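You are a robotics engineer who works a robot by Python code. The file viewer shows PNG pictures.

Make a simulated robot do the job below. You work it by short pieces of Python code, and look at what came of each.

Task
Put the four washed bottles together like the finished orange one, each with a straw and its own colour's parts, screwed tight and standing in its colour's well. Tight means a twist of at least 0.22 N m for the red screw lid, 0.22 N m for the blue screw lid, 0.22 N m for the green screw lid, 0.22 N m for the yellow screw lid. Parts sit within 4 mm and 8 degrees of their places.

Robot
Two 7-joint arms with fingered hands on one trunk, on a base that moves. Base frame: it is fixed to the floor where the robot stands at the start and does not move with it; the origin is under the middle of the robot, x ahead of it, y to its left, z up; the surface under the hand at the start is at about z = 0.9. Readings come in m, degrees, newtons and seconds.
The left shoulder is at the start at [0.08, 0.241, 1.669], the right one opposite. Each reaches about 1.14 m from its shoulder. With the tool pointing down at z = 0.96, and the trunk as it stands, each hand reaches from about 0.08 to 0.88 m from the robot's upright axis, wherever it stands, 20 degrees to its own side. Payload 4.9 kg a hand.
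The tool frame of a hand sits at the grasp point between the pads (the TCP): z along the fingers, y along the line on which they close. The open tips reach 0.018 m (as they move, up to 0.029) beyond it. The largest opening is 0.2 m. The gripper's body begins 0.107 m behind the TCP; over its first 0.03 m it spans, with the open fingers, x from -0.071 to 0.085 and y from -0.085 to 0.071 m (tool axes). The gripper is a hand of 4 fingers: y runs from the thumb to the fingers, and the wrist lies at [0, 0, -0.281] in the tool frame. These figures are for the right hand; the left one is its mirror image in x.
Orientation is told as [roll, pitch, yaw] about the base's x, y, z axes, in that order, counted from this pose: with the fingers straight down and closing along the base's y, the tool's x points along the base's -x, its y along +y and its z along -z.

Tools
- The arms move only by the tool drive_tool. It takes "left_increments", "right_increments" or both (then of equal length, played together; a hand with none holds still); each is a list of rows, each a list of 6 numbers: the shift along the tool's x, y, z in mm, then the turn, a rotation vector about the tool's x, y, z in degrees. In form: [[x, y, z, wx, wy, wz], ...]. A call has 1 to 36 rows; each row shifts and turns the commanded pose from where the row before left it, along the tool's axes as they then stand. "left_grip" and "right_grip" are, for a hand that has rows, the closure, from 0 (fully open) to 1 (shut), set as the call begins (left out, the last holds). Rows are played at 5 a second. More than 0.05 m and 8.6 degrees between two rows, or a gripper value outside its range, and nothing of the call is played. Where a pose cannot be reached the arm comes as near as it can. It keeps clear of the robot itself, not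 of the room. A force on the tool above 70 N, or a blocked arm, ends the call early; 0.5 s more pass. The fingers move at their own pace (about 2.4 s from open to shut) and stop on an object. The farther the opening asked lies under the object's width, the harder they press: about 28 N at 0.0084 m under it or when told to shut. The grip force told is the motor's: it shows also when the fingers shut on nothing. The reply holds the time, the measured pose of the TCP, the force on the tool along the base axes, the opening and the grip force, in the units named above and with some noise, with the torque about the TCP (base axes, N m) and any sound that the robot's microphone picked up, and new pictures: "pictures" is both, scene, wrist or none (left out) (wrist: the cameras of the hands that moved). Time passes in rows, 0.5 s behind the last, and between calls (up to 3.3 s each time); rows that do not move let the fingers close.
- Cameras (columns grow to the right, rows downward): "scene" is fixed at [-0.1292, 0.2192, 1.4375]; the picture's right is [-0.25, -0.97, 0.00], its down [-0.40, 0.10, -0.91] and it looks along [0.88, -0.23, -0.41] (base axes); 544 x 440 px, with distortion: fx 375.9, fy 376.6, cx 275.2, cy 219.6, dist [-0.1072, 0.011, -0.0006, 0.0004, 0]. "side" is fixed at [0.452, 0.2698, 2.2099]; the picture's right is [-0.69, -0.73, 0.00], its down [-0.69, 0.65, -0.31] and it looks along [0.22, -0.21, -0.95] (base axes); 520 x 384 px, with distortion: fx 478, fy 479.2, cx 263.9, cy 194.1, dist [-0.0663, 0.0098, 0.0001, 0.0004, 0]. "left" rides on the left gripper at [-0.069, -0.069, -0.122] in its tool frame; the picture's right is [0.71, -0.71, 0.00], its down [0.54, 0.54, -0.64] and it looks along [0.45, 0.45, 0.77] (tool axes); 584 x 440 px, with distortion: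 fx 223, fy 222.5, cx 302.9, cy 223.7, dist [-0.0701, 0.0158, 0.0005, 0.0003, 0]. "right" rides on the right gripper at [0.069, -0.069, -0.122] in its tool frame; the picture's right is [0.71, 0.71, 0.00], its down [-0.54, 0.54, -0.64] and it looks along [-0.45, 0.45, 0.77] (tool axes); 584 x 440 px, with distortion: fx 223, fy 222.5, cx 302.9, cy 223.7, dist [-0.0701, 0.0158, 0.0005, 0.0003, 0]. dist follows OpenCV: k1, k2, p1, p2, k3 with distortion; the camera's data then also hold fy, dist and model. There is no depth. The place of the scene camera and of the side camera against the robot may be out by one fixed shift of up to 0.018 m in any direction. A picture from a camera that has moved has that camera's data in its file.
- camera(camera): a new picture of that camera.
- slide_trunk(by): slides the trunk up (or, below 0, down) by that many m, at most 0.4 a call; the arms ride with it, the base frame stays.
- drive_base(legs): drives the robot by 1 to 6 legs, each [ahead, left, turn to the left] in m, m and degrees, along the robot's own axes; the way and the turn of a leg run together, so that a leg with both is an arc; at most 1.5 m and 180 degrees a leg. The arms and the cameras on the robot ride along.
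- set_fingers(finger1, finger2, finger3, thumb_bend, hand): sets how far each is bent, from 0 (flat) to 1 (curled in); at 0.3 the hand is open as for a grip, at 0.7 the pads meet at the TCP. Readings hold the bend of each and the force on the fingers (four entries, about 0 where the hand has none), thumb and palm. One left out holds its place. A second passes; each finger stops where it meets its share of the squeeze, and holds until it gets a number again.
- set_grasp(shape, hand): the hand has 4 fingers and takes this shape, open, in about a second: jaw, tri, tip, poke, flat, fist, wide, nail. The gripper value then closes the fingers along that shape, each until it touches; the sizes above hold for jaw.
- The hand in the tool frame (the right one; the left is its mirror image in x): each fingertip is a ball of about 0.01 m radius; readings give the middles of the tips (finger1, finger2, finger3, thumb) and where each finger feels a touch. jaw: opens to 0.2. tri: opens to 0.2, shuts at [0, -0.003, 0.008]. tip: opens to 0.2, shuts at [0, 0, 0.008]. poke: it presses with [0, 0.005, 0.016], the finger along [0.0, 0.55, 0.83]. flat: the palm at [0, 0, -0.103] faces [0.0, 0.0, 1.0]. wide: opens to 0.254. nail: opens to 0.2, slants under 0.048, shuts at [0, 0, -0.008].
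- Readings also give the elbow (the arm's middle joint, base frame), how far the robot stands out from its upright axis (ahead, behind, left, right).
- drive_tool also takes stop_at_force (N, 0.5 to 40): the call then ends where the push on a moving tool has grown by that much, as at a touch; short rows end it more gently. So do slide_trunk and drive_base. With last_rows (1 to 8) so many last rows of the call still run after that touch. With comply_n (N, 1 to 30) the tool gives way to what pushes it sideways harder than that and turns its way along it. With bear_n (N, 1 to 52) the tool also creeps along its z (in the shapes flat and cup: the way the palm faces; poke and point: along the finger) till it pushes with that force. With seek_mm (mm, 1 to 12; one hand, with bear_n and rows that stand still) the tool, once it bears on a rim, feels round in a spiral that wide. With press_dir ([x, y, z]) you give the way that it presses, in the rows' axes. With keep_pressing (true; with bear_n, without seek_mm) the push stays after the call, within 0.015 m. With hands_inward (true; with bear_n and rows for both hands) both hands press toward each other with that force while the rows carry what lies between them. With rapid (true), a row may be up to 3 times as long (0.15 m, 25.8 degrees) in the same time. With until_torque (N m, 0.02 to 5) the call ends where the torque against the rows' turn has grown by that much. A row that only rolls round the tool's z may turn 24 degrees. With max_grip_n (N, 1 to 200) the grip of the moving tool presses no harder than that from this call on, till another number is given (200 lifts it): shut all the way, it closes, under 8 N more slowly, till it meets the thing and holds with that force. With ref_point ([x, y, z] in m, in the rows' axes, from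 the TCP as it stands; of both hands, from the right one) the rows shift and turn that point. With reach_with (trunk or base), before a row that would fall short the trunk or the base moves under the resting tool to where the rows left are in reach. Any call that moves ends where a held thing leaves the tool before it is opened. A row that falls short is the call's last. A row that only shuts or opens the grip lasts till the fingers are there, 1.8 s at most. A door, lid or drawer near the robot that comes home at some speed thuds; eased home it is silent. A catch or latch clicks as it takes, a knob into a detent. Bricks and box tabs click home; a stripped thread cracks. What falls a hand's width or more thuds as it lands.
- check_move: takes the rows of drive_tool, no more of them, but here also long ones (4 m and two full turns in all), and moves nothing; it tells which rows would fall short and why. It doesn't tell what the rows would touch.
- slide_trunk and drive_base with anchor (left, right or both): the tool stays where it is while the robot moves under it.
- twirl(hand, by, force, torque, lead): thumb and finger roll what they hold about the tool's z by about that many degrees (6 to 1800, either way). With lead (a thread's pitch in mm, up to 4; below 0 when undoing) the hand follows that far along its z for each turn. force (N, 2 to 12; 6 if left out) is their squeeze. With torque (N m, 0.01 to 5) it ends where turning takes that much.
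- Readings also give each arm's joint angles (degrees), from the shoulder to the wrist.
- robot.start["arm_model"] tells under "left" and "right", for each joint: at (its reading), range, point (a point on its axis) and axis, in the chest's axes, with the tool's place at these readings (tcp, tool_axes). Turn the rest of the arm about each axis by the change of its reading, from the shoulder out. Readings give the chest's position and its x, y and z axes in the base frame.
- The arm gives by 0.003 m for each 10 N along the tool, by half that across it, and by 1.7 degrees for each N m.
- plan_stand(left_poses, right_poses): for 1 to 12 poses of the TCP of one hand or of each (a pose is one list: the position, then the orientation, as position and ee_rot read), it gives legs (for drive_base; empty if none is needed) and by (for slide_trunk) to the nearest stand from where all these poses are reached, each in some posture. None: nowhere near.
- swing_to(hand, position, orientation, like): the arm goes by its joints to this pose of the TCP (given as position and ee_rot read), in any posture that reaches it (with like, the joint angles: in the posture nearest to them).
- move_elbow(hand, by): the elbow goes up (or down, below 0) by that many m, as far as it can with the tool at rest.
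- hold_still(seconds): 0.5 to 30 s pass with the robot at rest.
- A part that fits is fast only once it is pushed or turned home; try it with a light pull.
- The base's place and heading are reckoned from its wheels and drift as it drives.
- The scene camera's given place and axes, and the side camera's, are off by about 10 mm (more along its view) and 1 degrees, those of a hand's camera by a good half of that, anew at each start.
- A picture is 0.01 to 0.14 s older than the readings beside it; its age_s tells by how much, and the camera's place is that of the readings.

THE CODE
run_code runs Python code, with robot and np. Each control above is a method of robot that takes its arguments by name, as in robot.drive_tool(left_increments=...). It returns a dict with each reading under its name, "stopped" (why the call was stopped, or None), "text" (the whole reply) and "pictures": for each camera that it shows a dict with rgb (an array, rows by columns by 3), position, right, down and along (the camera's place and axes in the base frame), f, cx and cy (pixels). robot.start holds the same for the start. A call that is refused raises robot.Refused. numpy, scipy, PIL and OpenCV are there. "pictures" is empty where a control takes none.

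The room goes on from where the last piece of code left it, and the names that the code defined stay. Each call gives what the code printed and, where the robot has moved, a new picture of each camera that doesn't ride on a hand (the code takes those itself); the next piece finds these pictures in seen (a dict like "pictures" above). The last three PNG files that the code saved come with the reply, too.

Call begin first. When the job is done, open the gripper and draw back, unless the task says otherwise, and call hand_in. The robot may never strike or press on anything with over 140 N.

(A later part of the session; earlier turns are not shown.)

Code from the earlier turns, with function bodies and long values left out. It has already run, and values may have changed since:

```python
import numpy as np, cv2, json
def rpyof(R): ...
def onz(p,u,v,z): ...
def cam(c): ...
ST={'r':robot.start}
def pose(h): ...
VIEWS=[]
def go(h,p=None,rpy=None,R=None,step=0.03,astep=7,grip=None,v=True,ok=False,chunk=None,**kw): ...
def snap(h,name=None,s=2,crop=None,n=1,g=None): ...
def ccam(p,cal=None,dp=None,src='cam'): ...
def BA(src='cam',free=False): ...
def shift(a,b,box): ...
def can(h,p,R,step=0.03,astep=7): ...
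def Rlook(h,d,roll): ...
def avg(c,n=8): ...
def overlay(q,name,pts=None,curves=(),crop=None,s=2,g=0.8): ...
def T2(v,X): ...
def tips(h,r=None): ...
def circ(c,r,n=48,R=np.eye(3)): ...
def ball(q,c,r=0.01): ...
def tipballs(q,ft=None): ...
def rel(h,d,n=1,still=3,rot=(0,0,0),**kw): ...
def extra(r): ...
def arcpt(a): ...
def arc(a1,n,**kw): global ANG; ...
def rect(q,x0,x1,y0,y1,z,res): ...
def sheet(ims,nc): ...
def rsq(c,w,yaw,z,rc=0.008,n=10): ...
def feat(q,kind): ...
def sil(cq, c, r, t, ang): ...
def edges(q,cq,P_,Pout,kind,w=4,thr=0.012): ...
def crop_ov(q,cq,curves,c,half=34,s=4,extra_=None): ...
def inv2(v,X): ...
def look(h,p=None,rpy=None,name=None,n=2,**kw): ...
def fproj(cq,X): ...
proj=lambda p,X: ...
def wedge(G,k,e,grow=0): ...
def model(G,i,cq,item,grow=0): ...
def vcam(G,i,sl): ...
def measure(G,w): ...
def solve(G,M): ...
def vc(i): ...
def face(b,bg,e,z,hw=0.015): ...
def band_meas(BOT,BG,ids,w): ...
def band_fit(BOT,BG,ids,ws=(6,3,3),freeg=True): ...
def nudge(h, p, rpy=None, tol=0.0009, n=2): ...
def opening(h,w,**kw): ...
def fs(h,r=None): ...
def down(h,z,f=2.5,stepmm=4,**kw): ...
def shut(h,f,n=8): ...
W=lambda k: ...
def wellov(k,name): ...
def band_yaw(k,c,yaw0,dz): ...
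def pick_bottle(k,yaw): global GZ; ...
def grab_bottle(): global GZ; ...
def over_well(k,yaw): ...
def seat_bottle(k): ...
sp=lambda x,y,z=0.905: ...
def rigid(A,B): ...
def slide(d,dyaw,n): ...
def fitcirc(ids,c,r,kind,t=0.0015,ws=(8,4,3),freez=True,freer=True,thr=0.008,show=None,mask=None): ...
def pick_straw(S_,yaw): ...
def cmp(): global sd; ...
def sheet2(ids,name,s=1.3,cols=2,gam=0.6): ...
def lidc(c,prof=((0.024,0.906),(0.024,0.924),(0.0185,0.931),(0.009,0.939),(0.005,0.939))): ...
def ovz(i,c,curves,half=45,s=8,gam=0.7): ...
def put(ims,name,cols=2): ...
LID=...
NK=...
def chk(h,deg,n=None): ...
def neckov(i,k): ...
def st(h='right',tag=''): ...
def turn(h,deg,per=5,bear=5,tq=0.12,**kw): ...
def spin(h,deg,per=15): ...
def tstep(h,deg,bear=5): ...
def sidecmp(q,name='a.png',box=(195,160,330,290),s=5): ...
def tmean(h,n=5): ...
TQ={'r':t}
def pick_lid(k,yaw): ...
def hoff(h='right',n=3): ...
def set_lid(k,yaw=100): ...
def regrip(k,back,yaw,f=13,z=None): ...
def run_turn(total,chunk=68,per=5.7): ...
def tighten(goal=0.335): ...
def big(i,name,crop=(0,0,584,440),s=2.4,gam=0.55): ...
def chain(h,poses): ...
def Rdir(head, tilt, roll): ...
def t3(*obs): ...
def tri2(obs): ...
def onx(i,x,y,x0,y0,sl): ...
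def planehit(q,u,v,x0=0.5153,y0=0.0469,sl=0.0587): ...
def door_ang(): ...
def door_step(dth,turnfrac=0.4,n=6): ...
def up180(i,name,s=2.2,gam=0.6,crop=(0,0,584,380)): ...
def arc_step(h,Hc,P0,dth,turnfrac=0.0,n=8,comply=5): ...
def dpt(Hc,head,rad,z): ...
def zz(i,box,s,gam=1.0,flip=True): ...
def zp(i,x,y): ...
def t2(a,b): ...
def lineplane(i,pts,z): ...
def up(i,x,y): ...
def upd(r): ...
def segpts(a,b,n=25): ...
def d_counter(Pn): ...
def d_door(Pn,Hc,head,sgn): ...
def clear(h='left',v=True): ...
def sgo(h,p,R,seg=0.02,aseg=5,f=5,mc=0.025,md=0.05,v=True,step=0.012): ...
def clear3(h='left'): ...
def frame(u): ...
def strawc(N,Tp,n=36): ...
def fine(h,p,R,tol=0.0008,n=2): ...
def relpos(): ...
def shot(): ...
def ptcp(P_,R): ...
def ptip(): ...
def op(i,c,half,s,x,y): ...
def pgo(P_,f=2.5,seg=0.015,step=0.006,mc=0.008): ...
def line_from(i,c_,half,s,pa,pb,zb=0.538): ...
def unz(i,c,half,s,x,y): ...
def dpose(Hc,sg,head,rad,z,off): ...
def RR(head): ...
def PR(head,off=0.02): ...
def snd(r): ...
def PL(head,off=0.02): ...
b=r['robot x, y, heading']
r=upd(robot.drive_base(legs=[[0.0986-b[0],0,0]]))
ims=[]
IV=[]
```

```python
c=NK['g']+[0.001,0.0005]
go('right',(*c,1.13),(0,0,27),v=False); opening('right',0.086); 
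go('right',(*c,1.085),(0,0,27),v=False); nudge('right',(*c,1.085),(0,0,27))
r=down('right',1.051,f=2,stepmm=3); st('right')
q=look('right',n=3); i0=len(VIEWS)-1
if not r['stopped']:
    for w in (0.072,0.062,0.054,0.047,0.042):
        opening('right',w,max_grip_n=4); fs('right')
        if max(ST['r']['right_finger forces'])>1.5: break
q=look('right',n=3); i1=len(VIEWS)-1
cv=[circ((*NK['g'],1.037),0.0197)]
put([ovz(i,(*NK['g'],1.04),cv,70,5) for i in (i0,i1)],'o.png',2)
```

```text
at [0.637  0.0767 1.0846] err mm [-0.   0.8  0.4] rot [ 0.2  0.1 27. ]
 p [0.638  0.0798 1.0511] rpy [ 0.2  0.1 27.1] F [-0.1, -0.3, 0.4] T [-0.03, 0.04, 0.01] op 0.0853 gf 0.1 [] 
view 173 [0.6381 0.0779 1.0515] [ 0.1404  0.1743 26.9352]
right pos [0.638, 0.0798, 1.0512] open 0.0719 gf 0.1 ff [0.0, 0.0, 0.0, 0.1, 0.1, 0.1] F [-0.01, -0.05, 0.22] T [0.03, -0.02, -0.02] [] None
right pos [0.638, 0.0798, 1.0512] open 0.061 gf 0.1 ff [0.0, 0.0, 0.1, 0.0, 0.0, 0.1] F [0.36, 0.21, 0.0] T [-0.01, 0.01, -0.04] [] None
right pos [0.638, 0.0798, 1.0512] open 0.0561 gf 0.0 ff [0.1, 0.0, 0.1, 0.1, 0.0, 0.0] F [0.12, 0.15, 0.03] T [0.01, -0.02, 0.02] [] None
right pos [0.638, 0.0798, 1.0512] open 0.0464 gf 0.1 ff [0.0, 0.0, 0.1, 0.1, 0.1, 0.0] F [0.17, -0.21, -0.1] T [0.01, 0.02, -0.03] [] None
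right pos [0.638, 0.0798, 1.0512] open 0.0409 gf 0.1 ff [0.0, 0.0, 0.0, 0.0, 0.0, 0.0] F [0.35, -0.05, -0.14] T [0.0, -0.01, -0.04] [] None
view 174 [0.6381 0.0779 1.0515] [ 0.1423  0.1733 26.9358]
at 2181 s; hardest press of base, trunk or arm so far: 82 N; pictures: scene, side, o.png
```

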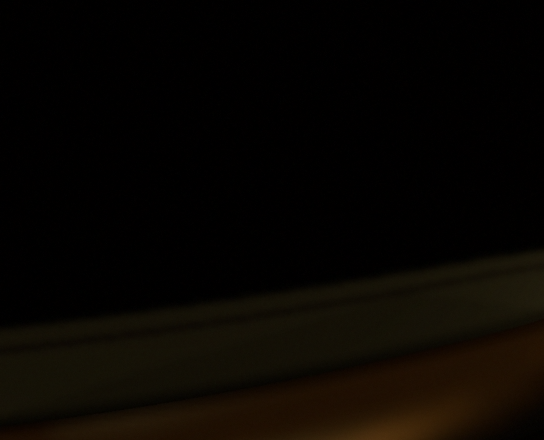

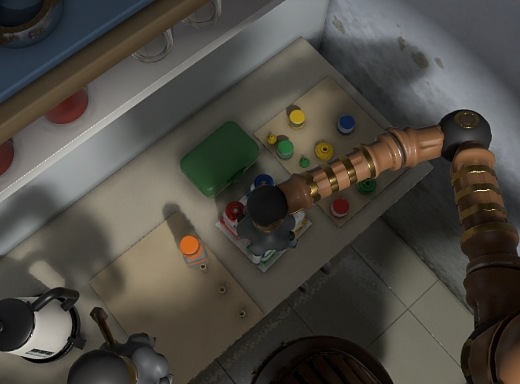

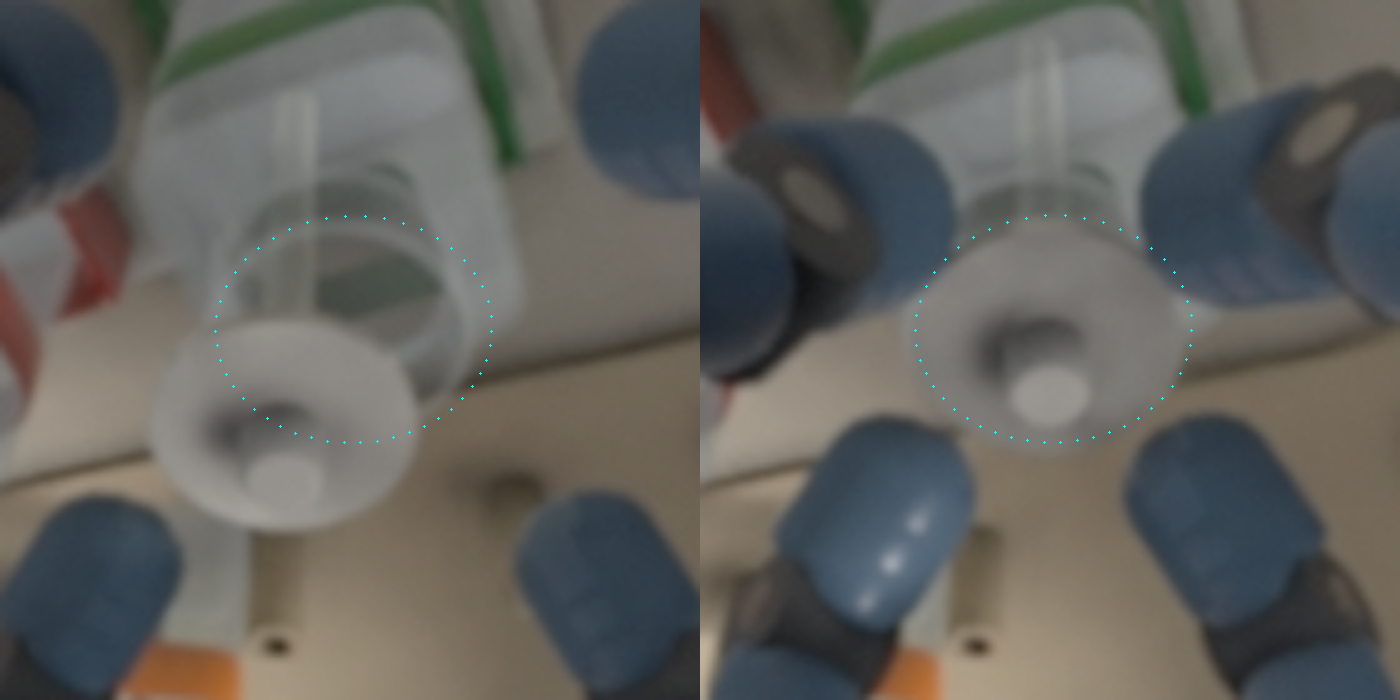

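```python
opening('right',0.075,max_grip_n=200); rel('right',[0,0,50],n=4)
ims=[];IV={}
for k in 'gy':
    for yaw in ((27,100,-80) if k=='g' else (-80,10,100)):
        y0=rpyof(pose('right')[1])[2]
        if abs(yaw-y0)>100: go('right',None,(0,0,(yaw+y0)/2),v=False)
        q=look('right',(*NK[k],1.10),(0,0,yaw),n=4); i=len(VIEWS)-1; IV[k,yaw]=i
        ims.append(ovz(i,(*NK[k],1.04),[circ((*NK[k],1.037),0.0197),circ((*NK[k],1.048),0.0048)],40,7))
put(ims,'o.png',3); print(ST['r']['right_elbow'])
```

```text
view 175 [0.6352 0.0777 1.1002] [-0.1425 -0.1199 26.8743]
view 176 [0.6373 0.0775 1.1008] [ 0.1953  0.0367 99.9849]
view 177 [0.6363 0.0778 1.0985] [  0.083   -0.1705 -79.812 ]
view 178 [ 0.6443 -0.0261  1.1004] [  0.1905  -0.0685 -79.8571]
view 179 [ 0.6395 -0.0255  1.0989] [-0.0974 -0.1119 10.0566]
view 180 [ 0.6401 -0.0248  1.0995] [  0.1915  -0.1186 100.0101]
[0.407, -0.3605, 1.4617]
at 2212 s; hardest press of base, trunk or arm so far: 82 N; pictures: scene, side, o.png
```

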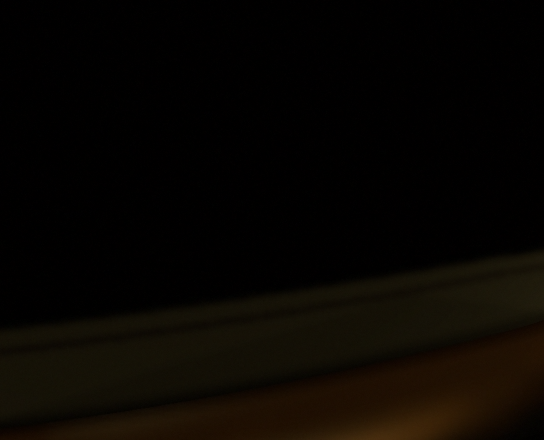

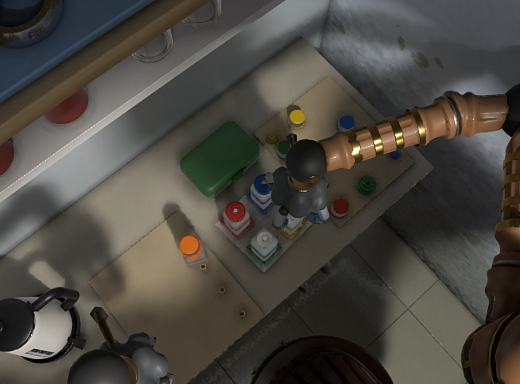

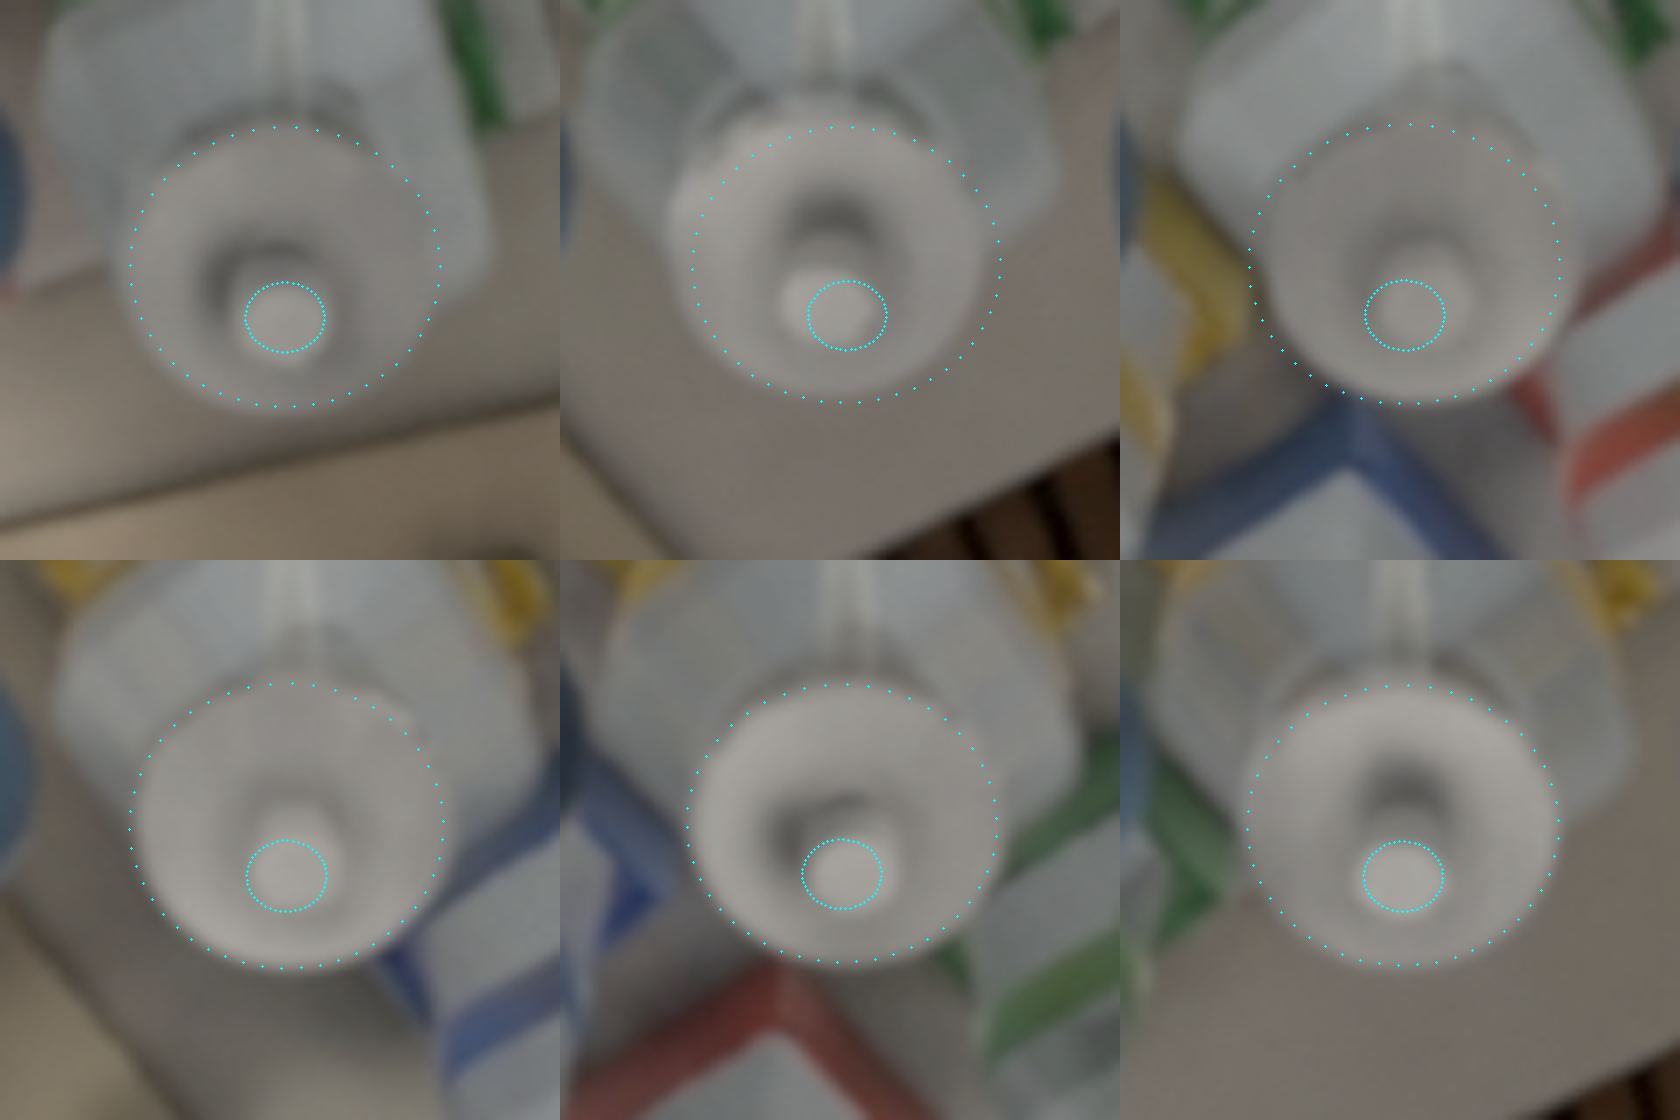

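```python
def shift(i,c,dx,dy,s):
    q=vc(i); u=np.array(proj(q,np.array(c,float))).ravel()[:2]; return onz(q,u[0]+dx/s,u[1]+dy/s,c[2])[:2]
es=[shift(i,(*NK['g'],1.037),dx,dy,7) for i,dx,dy in ((175,-8,8),(176,-20,-10),(177,17,1))]; print(np.round(es,4)); NK['g']=np.mean(es,0).round(4); print(NK['g'])
go('right',(0.641,-0.06,1.14),(0,0,45),v=False)
ims=[]
go('right',(*LID['y'],1.14),(0,0,30),v=False)
q=look('right',(*LID['y'],1.02),(0,0,30),n=3); i=len(VIEWS)-1
prof=((0.0255,0.9075),(0.0255,0.9275),(0.0205,0.933),(0.0105,0.9395))
put([ovz(i,(*LID['y'],0.92),lidc(LID['y'],prof),110,4)],'o.png',1); print(ST['r']['right_elbow'])
```

```text
[[0.6373 0.0778]
 [0.6387 0.0782]
 [0.6374 0.0787]]
[0.6378 0.0782]
view 181 [ 0.7222 -0.2516  1.019 ] [-0.3449 -0.0849 29.7017]
[0.3355, -0.389, 1.4003]
at 2221 s; hardest press of base, trunk or arm so far: 82 N; pictures: scene, side, o.png
```

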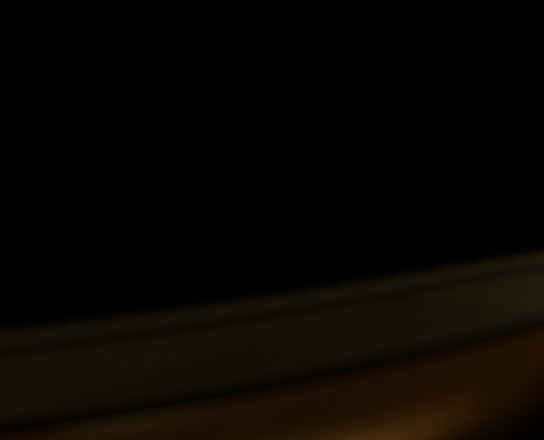

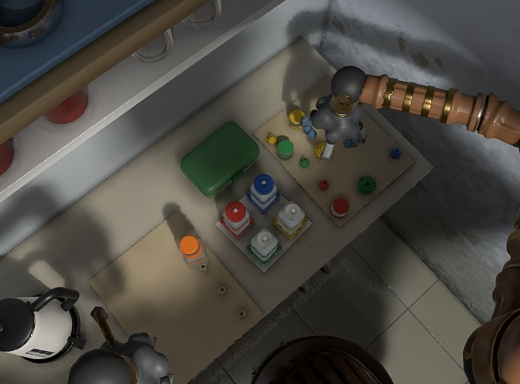

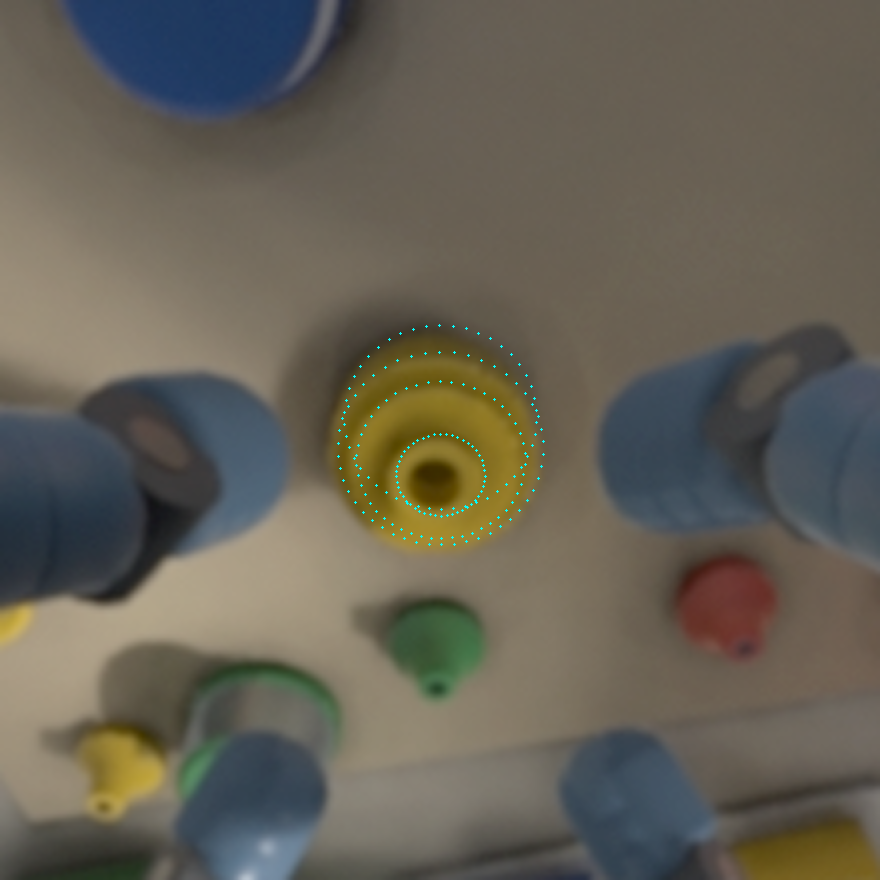

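```python
LID['y']=tuple(shift(181,(*LID['y'],0.9275),-6,7,4).round(4)); print(LID['y'])
opening('right',0.07)
zg=pick_lid('y',30); print(zg)
go('right',(*NK['y'],1.13),(0,0,10),v=False)
ims=[]
for yaw in (10,100):
    q=look('right',(*NK['y'],1.10),(0,0,yaw),n=3); ims.append(neckov(len(VIEWS)-1,'y'))
put(ims,'o.png',2); fs('right')
```

```text
(np.float64(0.7234), np.float64(-0.2496))
at [ 0.7236 -0.249   0.9608] err mm [-0.2 -0.6  1.2] rot [ 0.2 -0.2 30.2]
touch p [ 0.723  -0.2519  0.9278] rpy [ 0.2 -0.1 30.3] F [0.7, 0.2, 1.2] T [-0.02, 0.03, 0.0] op 0.0698 gf 0.1 [] stopped in row 14 (right hand): the force on the tool changed by as much as was asked; the commanded pose now 
right pos [0.7238, -0.2501, 0.9297] open 0.0458 gf 10.7 ff [8.8, 9.0, 9.2, 0.0, 8.9, 0.0] F [-0.49, 0.2, 0.07] T [-0.01, 0.03, -0.01] ['right_touch: [[0.0248, 0.0008, 0.0081], [-0.0005, 0.0258, 0.0081], [-0.0258, -0.0004, 0.0082], [0.0002, -0.0249, 0.0084]]'] None
right pos [0.7238, -0.2501, 0.9297] open 0.0461 gf 17.8 ff [15.2, 15.4, 16.1, 0.0, 16.1, 0.0] F [-0.19, 0.17, 0.32] T [-0.01, 0.02, -0.01] ['right_touch: [[0.0248, 0.0008, 0.0084], [0.0007, 0.0258, 0.0065], [-0.0261, 0.0, 0.008], [-0.0003, -0.0253, 0.0076]]'] None
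right pos [0.7235, -0.2496, 0.9591] open 0.0461 gf 18.3 ff [15.2, 15.4, 16.3, 0.0, 16.1, 0.1] F [-0.21, 0.11, -0.02] T [0.03, -0.01, 0.04] ['right_touch: [[0.0252, 0.0011, 0.0083], [0.0001, 0.0265, 0.0063], [-0.0253, 0.0, 0.0084], [0.0003, -0.026, 0.0088]]'] None
0.9297
view 182 [ 0.6426 -0.0247  1.0998] [-0.1802 -0.0796  9.8352]
view 183 [ 0.6404 -0.0262  1.1001] [ 0.2205 -0.2592 99.9957]
right pos [0.6407, -0.0261, 1.1004] open 0.0464 gf 17.9 ff [15.2, 15.4, 17.5, 0.1, 16.1, 0.0] F [0.14, 0.17, -0.3] T [-0.02, -0.02, 0.03] ['right_touch: [[0.0254, 0.0014, 0.0073], [-0.0001, 0.0262, 0.0082], [-0.0262, -0.0003, 0.0081], [-0.0005, -0.0246, 0.0083]]'] None
at 2253 s; hardest press of base, trunk or arm so far: 82 N; pictures: scene, side, o.png
```

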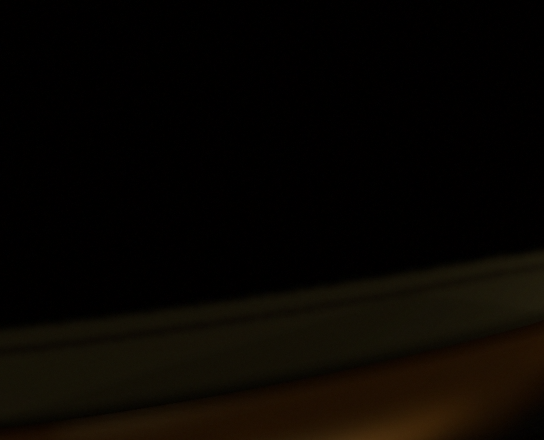

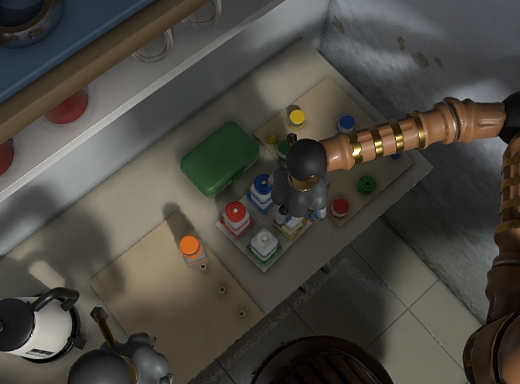

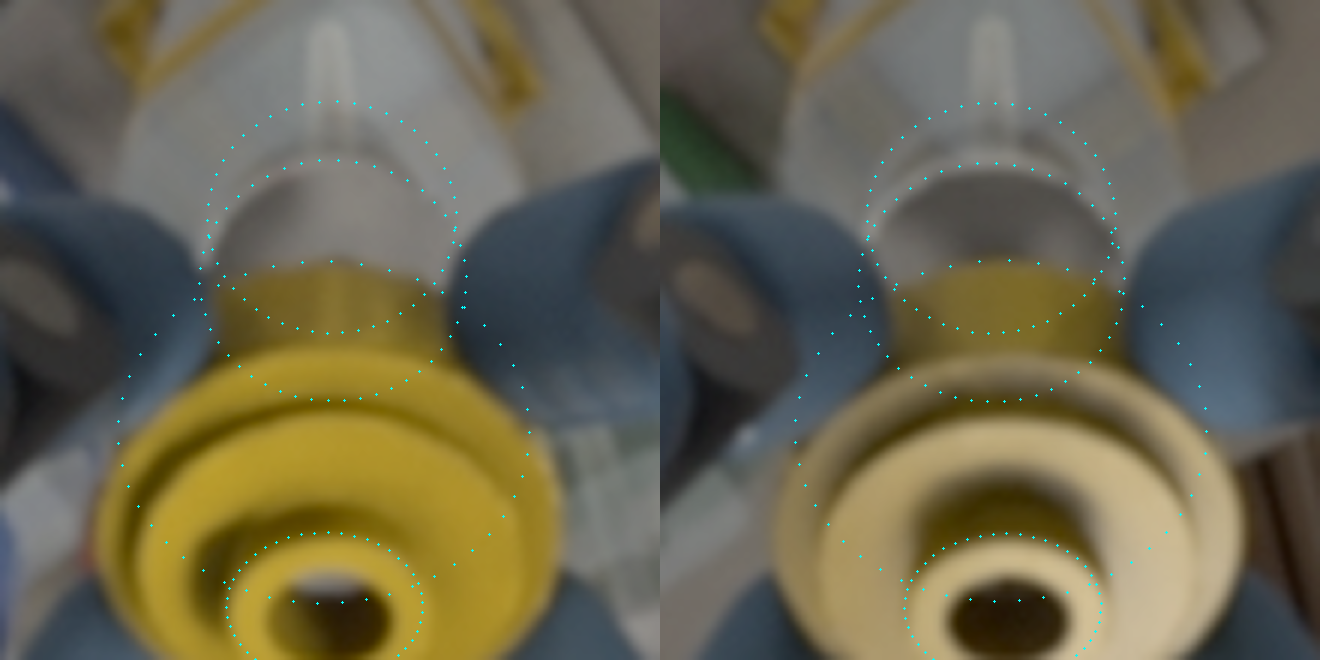

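```python
o=set_lid('y')
r=upd(robot.drive_tool(right_increments=[[0]*6]*6,bear_n=5,max_grip_n=13)); st('right','bear'); fs('right')
q=look('right',n=3); put([neckov(len(VIEWS)-1,'y')],'o.png',1)
```

```text
off [-0.4  0.4  0. ]
at [ 0.6406 -0.0246  1.0768] err mm [ 0.9 -0.8 -0.8] rot [ -0.3   0.5 100. ]
touch p [ 0.643  -0.0256  1.0475] rpy [ -0.2   0.4 100.1] F [0.5, 0.5, 0.2] T [0.07, 0.06, 0.01] op 0.0465 gf 17.5 [] stopped in row 18 (right hand): the force on the tool changed by as much as was asked; the commanded pose now 
bear p [ 0.6428 -0.0257  1.0474] rpy [ -0.3   0.4 100.1] F [0.4, -0.2, 4.4] T [0.09, 0.0, -0.01] op 0.0464 gf 12.8 [] 
right pos [0.6428, -0.0257, 1.0474] open 0.0464 gf 12.8 ff [12.7, 12.5, 13.8, 0.0, 13.6, 0.1] F [0.78, -0.3, 3.92] T [0.09, 0.0, -0.01] ['right_touch: [[0.0246, 0.0005, 0.0082], [-0.001, 0.0251, 0.0078], [-0.0262, -0.0008, 0.0075], [0.0002, -0.0246, 0.0082]]'] None
view 184 [ 0.6416 -0.0255  1.0474] [-0.2484  0.4685 99.9515]
at 2265 s; hardest press of base, trunk or arm so far: 82 N; pictures: scene, side, o.png
```

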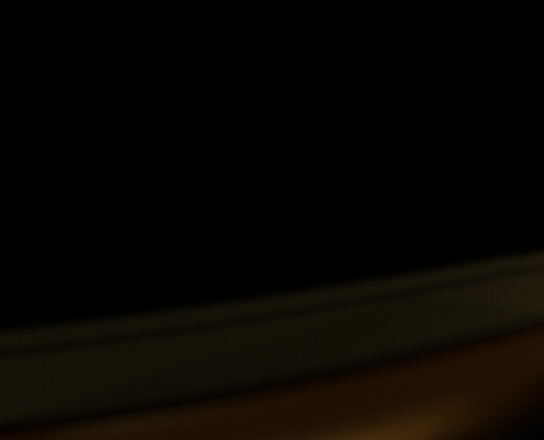

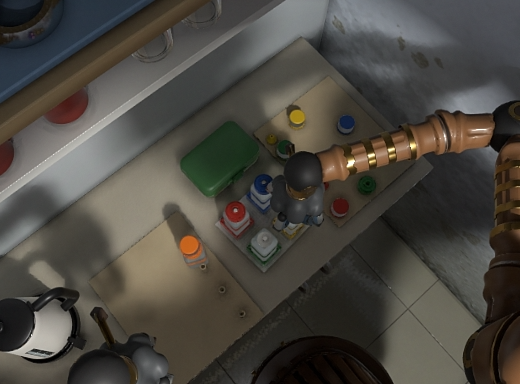

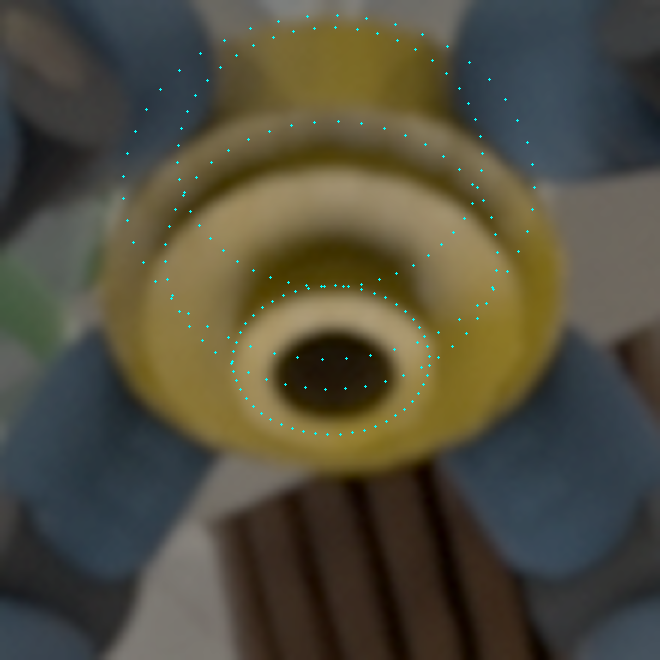

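```python
d1=run_turn(272); print(d1, ST['r']['right_elbow'])
```

```text
turn p [ 0.6408 -0.0262  1.0462] rpy [-0.4 -0.2 31.8] F [-0.1, 0.3, 5.1] T [0.03, 0.02, 0.06] op 0.0455 gf 12.5 [] 
turn p [ 0.6407 -0.0246  1.0465] rpy [ -0.1  -0.4 -36.2] F [-1.5, 0.6, 5.1] T [0.0, 0.02, 0.08] op 0.0455 gf 12.4 [] 
turn p [ 0.6417 -0.0246  1.0439] rpy [   0.2   -0.2 -104.2] F [-1.2, 0.7, 4.1] T [-0.01, 0.06, 0.06] op 0.0455 gf 12.9 [] 
turn p [ 0.6413 -0.0234  1.0452] rpy [   0.4   -0.1 -172.4] F [-0.1, 1.8, 4.5] T [0.11, 0.02, 0.02] op 0.0455 gf 13.2 [] 
272.5 [0.3282, -0.247, 1.1673]
at 2277 s; hardest press of base, trunk or arm so far: 82 N; pictures: scene, side
```

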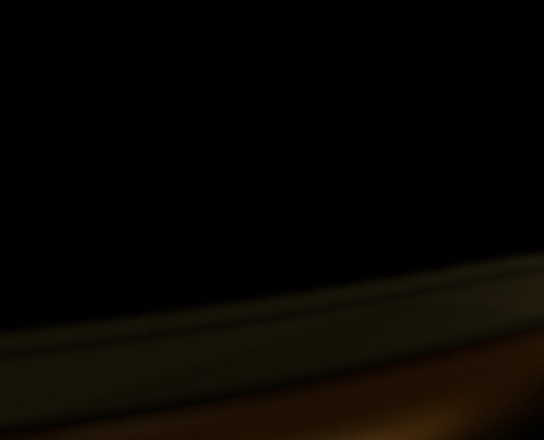

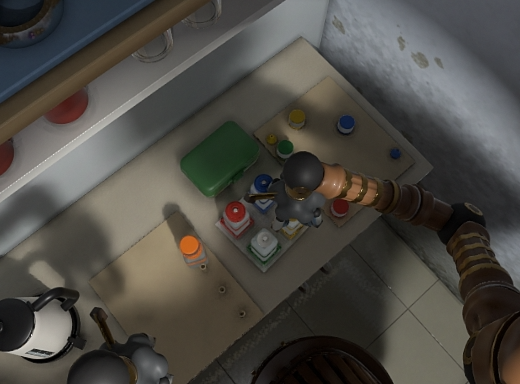

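```python
regrip('y',272,100,z=1.0445)
d2=run_turn(272); print(d2, ST['r']['right_elbow'])
```

```text
at [ 0.6401 -0.0251  1.0792] err mm [0.9 0.1 0.3] rot [  0.2   0.3 100.1]
right pos [0.6415, -0.0248, 1.0448] open 0.046 gf 13.2 ff [11.2, 11.4, 11.5, 0.0, 12.3, 0.0] F [0.49, 0.23, -0.05] T [0.04, 0.0, 0.02] ['right_touch: [[0.0254, -0.0006, 0.0081], [-0.0009, 0.0237, 0.0082], [-0.0249, -0.0006, 0.0077], [-0.0001, -0.0262, 0.0075]]'] None
turn p [ 0.6413 -0.024   1.0431] rpy [-0.2  0.1 31.8] F [-1.9, -1.0, 4.7] T [-0.04, 0.02, 0.01] op 0.0468 gf 12.8 [] 
turn p [ 0.6419 -0.0229  1.0417] rpy [ -0.6   0.3 -36.1] F [0.3, -2.1, 4.2] T [-0.06, 0.01, 0.02] op 0.0468 gf 13.7 [] 
turn p [ 0.6437 -0.0249  1.04  ] rpy [  -0.3   -0.1 -104.1] F [-0.3, -3.0, 6.7] T [-0.03, 0.01, 0.04] op 0.0475 gf 12.7 [] 
turn p [ 0.6426 -0.0263  1.0403] rpy [   0.    -0.3 -172.4] F [-0.8, -0.1, 3.6] T [-0.04, -0.01, 0.04] op 0.0476 gf 13.1 [] 
272.59999999999997 [0.3229, -0.2411, 1.164]
at 2307 s; hardest press of base, trunk or arm so far: 82 N; pictures: scene, side
```

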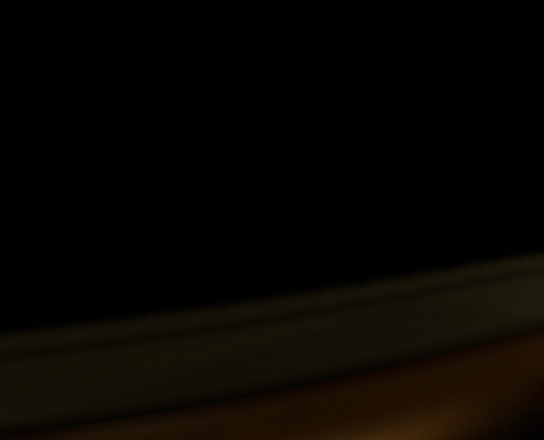

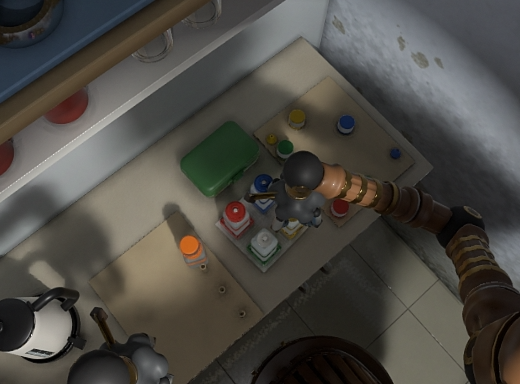

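```python
regrip('y',272,100,z=1.0418)
d3=run_turn(264,chunk=44,per=4); print(d3, ST['r']['right_elbow']); tmean('right',3); fs('right')
```

```text
at [ 0.641  -0.0243  1.0781] err mm [-0.  -0.7 -1.3] rot [ -0.2  -0.  100.1]
right pos [0.6417, -0.0246, 1.0403] open 0.0461 gf 12.9 ff [11.1, 11.6, 12.2, 0.0, 12.3, 0.0] F [0.04, 0.13, -0.16] T [-0.02, -0.04, -0.01] ['right_touch: [[0.0246, 0.0004, 0.0073], [0.0017, 0.0248, 0.0084], [-0.0251, 0.0011, 0.0076], [-0.0002, -0.0256, 0.0084]]'] None
turn p [ 0.6416 -0.0244  1.0392] rpy [-0.3  0.  56.1] F [-0.4, 0.8, 3.4] T [-0.04, -0.02, 0.04] op 0.0459 gf 13.0 [] 
turn p [ 0.6417 -0.0243  1.0388] rpy [-0.2 -0.1 11.8] F [-0.5, 0.7, 3.8] T [0.0, -0.01, 0.04] op 0.0459 gf 13.2 [] 
turn p [ 0.6426 -0.0253  1.0387] rpy [ -0.1  -0.1 -32.1] F [-0.9, 0.2, 5.0] T [-0.04, 0.14, 0.02] op 0.0459 gf 13.1 [] 
turn p [ 0.6421 -0.0258  1.0386] rpy [ -0.1  -0.1 -75.6] F [0.6, 1.2, 2.5] T [0.04, -0.01, 0.12] op 0.0457 gf 12.9 [] stopped in row 11 (right hand): the torque grew by the amount asked; the commanded pose is now the measured on
175.69999999999996 [0.3409, -0.299, 1.2269]
Tz [0.06, 0.12, 0.07] 0.083
right pos [0.6422, -0.0255, 1.0386] open 0.0457 gf 12.8 ff [12.2, 12.3, 12.6, 0.0, 13.1, 0.0] F [0.39, 0.47, 2.07] T [0.02, 0.02, 0.07] ['right_touch: [[0.0252, -0.0002, 0.0075], [0.0011, 0.0251, 0.0082], [-0.0246, 0.0016, 0.0078], [0.0005, -0.0253, 0.0085]]'] None
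at 2338 s; hardest press of base, trunk or arm so far: 82 N; pictures: scene, side
```

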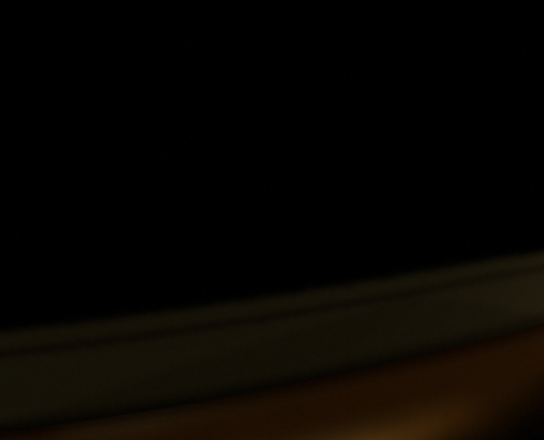

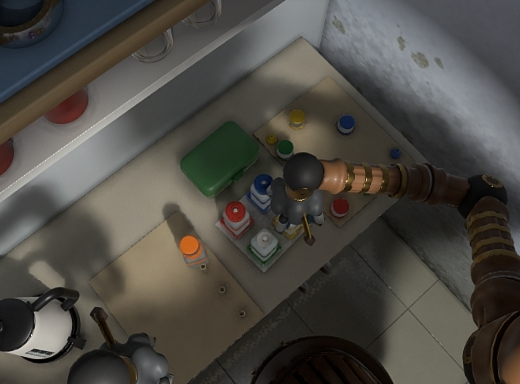

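```python
TQ['y']=tighten(); print(TQ); fs('right')
```

```text
Tz [0.11, 0.14, 0.08] 0.11
step p [ 0.6423 -0.0254  1.0383] rpy [ -0.1   0.  -78.7] F [0.3, -0.8, 4.8] T [0.02, -0.03, 0.17] op 0.0463 gf 12.9 [] 
Tz [0.19, 0.18, 0.17] 0.18
step p [ 0.6424 -0.0255  1.0382] rpy [ -0.2   0.  -81.3] F [-1.0, 0.1, 5.5] T [0.02, 0.01, 0.26] op 0.0463 gf 12.9 [] 
Tz [0.18, 0.22, 0.2] 0.2
step p [ 0.6416 -0.0247  1.0379] rpy [ -0.1   0.2 -84.2] F [-1.8, 0.7, 7.0] T [0.01, 0.01, 0.26] op 0.0465 gf 13.2 [] 
Tz [0.28, 0.28, 0.29] 0.283
step p [ 0.6415 -0.0247  1.038 ] rpy [ -0.1  -0.1 -86.1] F [0.2, 1.0, 4.1] T [0.06, -0.02, 0.29] op 0.0465 gf 12.7 [] 
Tz [0.26, 0.27, 0.29] 0.273
step p [ 0.6416 -0.0249  1.0379] rpy [ -0.1   0.1 -88.2] F [-0.8, 1.6, 4.8] T [0.03, -0.01, 0.34] op 0.0465 gf 13.3 [] 
Tz [0.31, 0.31, 0.33] 0.317
step p [ 0.6416 -0.0249  1.038 ] rpy [ -0.1   0.1 -90.2] F [-0.9, 0.1, 5.4] T [0.0, 0.03, 0.35] op 0.0466 gf 12.9 [] 
Tz [0.33, 0.39, 0.36] 0.36
Tz [0.4, 0.37, 0.39, 0.38] 0.385
{'r': 0.34400000000000003, 'b': 0.34500000000000003, 'y': 0.385}
right pos [0.6416, -0.0248, 1.0379] open 0.0466 gf 13.1 ff [12.2, 12.5, 13.4, 0.0, 13.8, 0.0] F [-0.68, 0.67, 4.76] T [0.0, -0.02, 0.38] ['right_touch: [[0.0256, 0.0001, 0.0076], [-0.0003, 0.0246, 0.009], [-0.025, -0.0004, 0.0079], [0.0, -0.0253, 0.0086]]'] None
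at 2358 s; hardest press of base, trunk or arm so far: 82 N; pictures: scene, side
```

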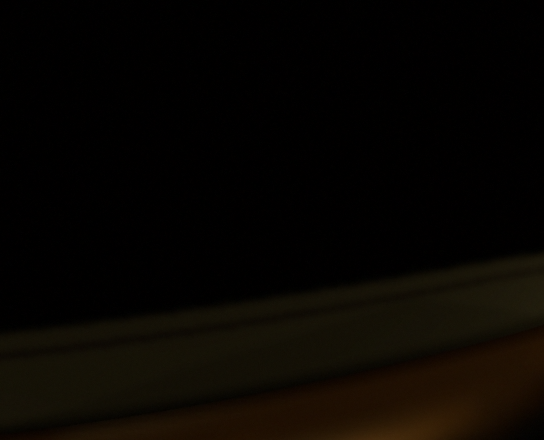

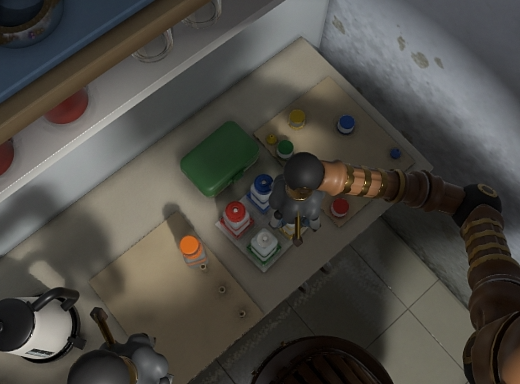

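```python
opening('right',0.07); rel('right',[0,0,60],n=4); go('right',(*NK['y'],1.14),(0,0,-48),v=False)
go('right',(*LID['g'],1.14),(0,0,-48),chunk=2)
q=look('right',(*LID['g'],1.02),(0,0,-48),n=3); i=len(VIEWS)-1
put([ovz(i,(*LID['g'],0.92),lidc(LID['g'],prof),110,4)],'o.png',1); clear('right')
```

```text
right t=2368.5 pos [ 0.5639 -0.2658  1.141 ] rot [-0.1, 0.0, -48.0] F [0.5, -1.5, -1.0] T [0.0, 0.0, -0.03] open 0.0688 gf 0.0 stop None
   elbow [0.1765, -0.4143, 1.4026] out [0.607, 0.3, 0.66, 0.766] q [97.4, 79.1, -92.7, 123.9, 79.3, -93.8, -14.9]
view 185 [ 0.5646 -0.2606  1.02  ] [  0.1489  -0.1343 -47.9412]
clear {'ctr': (0.149, 'hand'), 'dL': (0.294, 'hand'), 'dR': (0.193, 'hand')} elb [ 0.1724 -0.4029  1.3363] q [97.7, 72.0, -104.3, 119.2, 67.2, -86.5, -16.9]
at 2373 s; hardest press of base, trunk or arm so far: 82 N; pictures: scene, side, o.png
```

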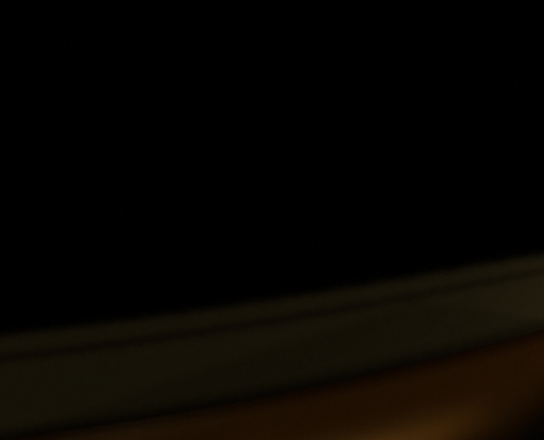

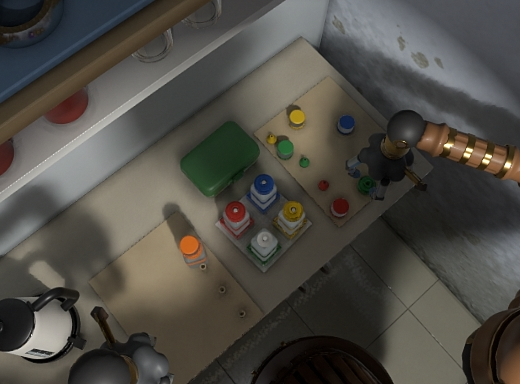

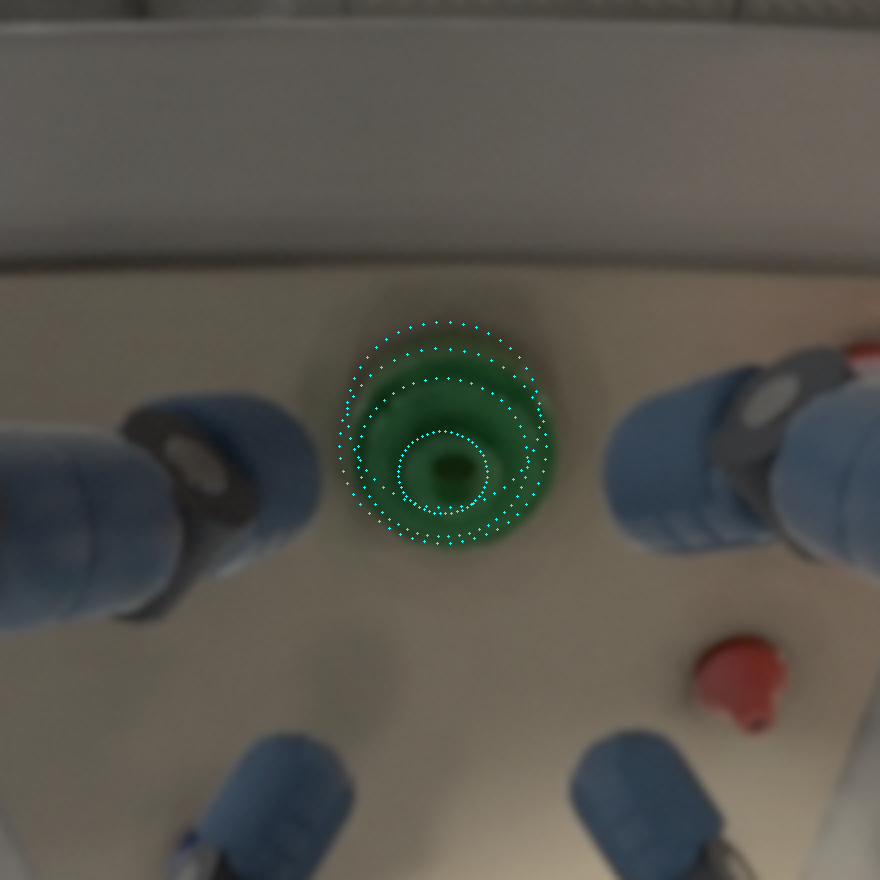

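```python
LID['g']=tuple(shift(185,(*LID['g'],0.9275),10,3,4).round(4)); print(LID['g'])
zg=pick_lid('g',-48); print(zg)
go('right',(0.62,-0.08,1.14),(0,0,-20),v=False)
go('right',(*NK['g'],1.14),(0,0,10),v=False)
ims=[]
for yaw in (10,100):
    q=look('right',(*NK['g'],1.10),(0,0,yaw),n=3); ims.append(neckov(len(VIEWS)-1,'g'))
put(ims,'o.png',2); fs('right'); print(ST['r']['right_elbow'],pose('left')[0])
```

```text
(np.float64(0.5649), np.float64(-0.2616))
at [ 0.5648 -0.2618  0.9617] err mm [0.1 0.2 0.3] rot [  0.2   0.1 -48. ]
touch p [ 0.5653 -0.2634  0.9274] rpy [  0.2   0.  -48. ] F [0.2, -0.3, 0.1] T [0.01, 0.01, -0.01] op 0.0691 gf 0.0 [] stopped in row 14 (right hand): the force on the tool changed by as much as was asked; the commanded pose now 
right pos [0.5638, -0.2607, 0.9293] open 0.0451 gf 9.5 ff [7.9, 10.4, 9.1, 0.1, 10.7, 0.1] F [0.09, -0.48, 0.27] T [0.02, 0.03, 0.0] ['right_touch: [[0.0237, 0.0002, 0.0079], [-0.0001, 0.0252, 0.0085], [-0.0262, -0.0004, 0.0077], [0.0003, -0.0244, 0.0078]]'] None
right pos [0.5638, -0.2607, 0.9293] open 0.045 gf 18.3 ff [14.7, 17.9, 16.3, 0.0, 17.6, 0.1] F [0.1, -0.09, 0.01] T [-0.01, 0.0, -0.02] ['right_touch: [[0.0246, -0.0005, 0.007], [-0.0005, 0.0254, 0.008], [-0.0257, 0.0005, 0.0082], [0.0001, -0.0253, 0.0083]]'] None
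right pos [0.5649, -0.2613, 0.9572] open 0.045 gf 17.8 ff [14.7, 17.9, 16.3, 0.1, 17.7, 0.1] F [-0.09, -0.15, -0.34] T [-0.01, 0.0, 0.03] ['right_touch: [[0.024, -0.0004, 0.007], [0.0002, 0.0254, 0.0077], [-0.0267, -0.001, 0.0082], [0.0004, -0.0256, 0.0078]]'] None
0.9293
view 186 [0.6386 0.0768 1.1015] [ 0.0515 -0.4391  9.7716]
view 187 [0.636  0.0773 1.1014] [ 0.3514  0.0238 99.9958]
right pos [0.6373, 0.0777, 1.1004] open 0.045 gf 18.0 ff [17.0, 17.5, 16.0, 0.1, 17.8, 0.0] F [-0.13, 0.12, -0.21] T [-0.01, 0.02, -0.02] ['right_touch: [[0.0242, 0.0004, 0.0076], [0.0002, 0.0256, 0.008], [-0.0265, -0.0003, 0.008], [-0.0002, -0.0247, 0.0074]]'] None
[0.4827, -0.3023, 1.4342] [0.5816 0.4566 1.2486]
at 2404 s; hardest press of base, trunk or arm so far: 82 N; pictures: scene, side, o.png
```

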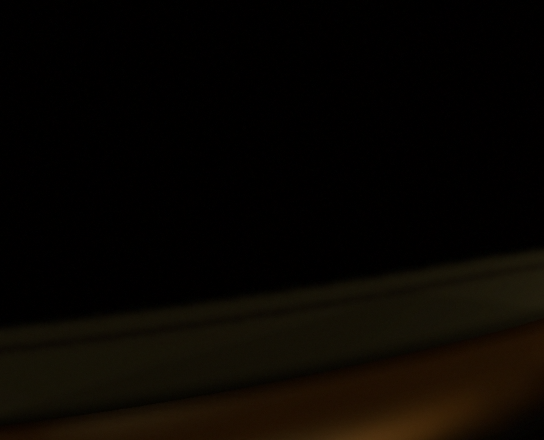

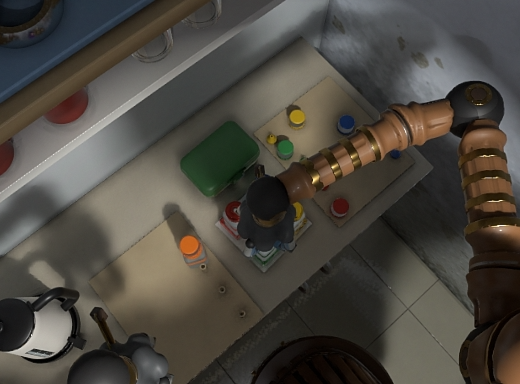

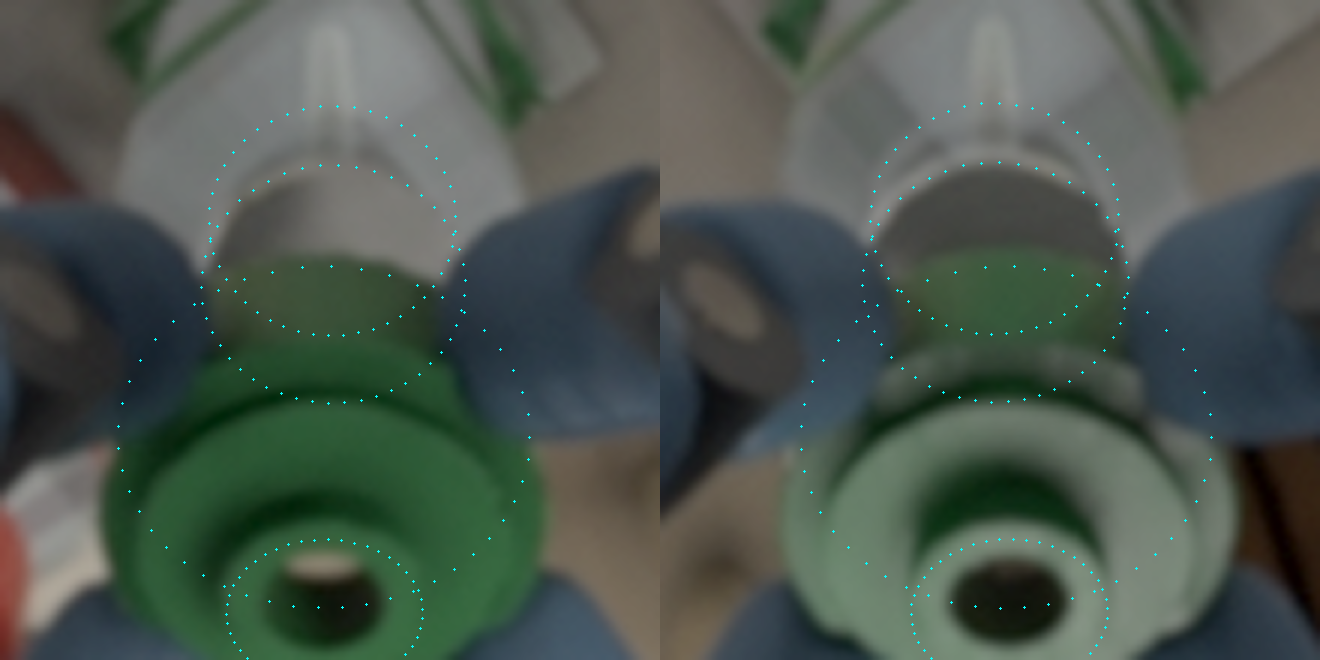

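```python
def inhand(i,dz=0,dxy=(0,0),gam=0.5):
    q=VIEWS[i]; t=np.array(q['tcp']); R=q['R']; o=t+R@np.array([dxy[0],dxy[1],0])
    def cc(r,z): a=np.radians(np.arange(0,360,6)); return o+(R@np.array([r*np.cos(a),r*np.sin(a),np.full_like(a,z+dz)])).T
    return ovz(i,t,[cc(0.0255,0.0216),cc(0.0255,0.0016),cc(0.0205,-0.004),cc(0.0105,-0.0105),cc(0.0055,-0.0105)],60,6,gam)
put([inhand(183),inhand(187),inhand(182),inhand(186)],'o.png',2)
```

```text
at 2404 s; hardest press of base, trunk or arm so far: 82 N; pictures: o.png
```

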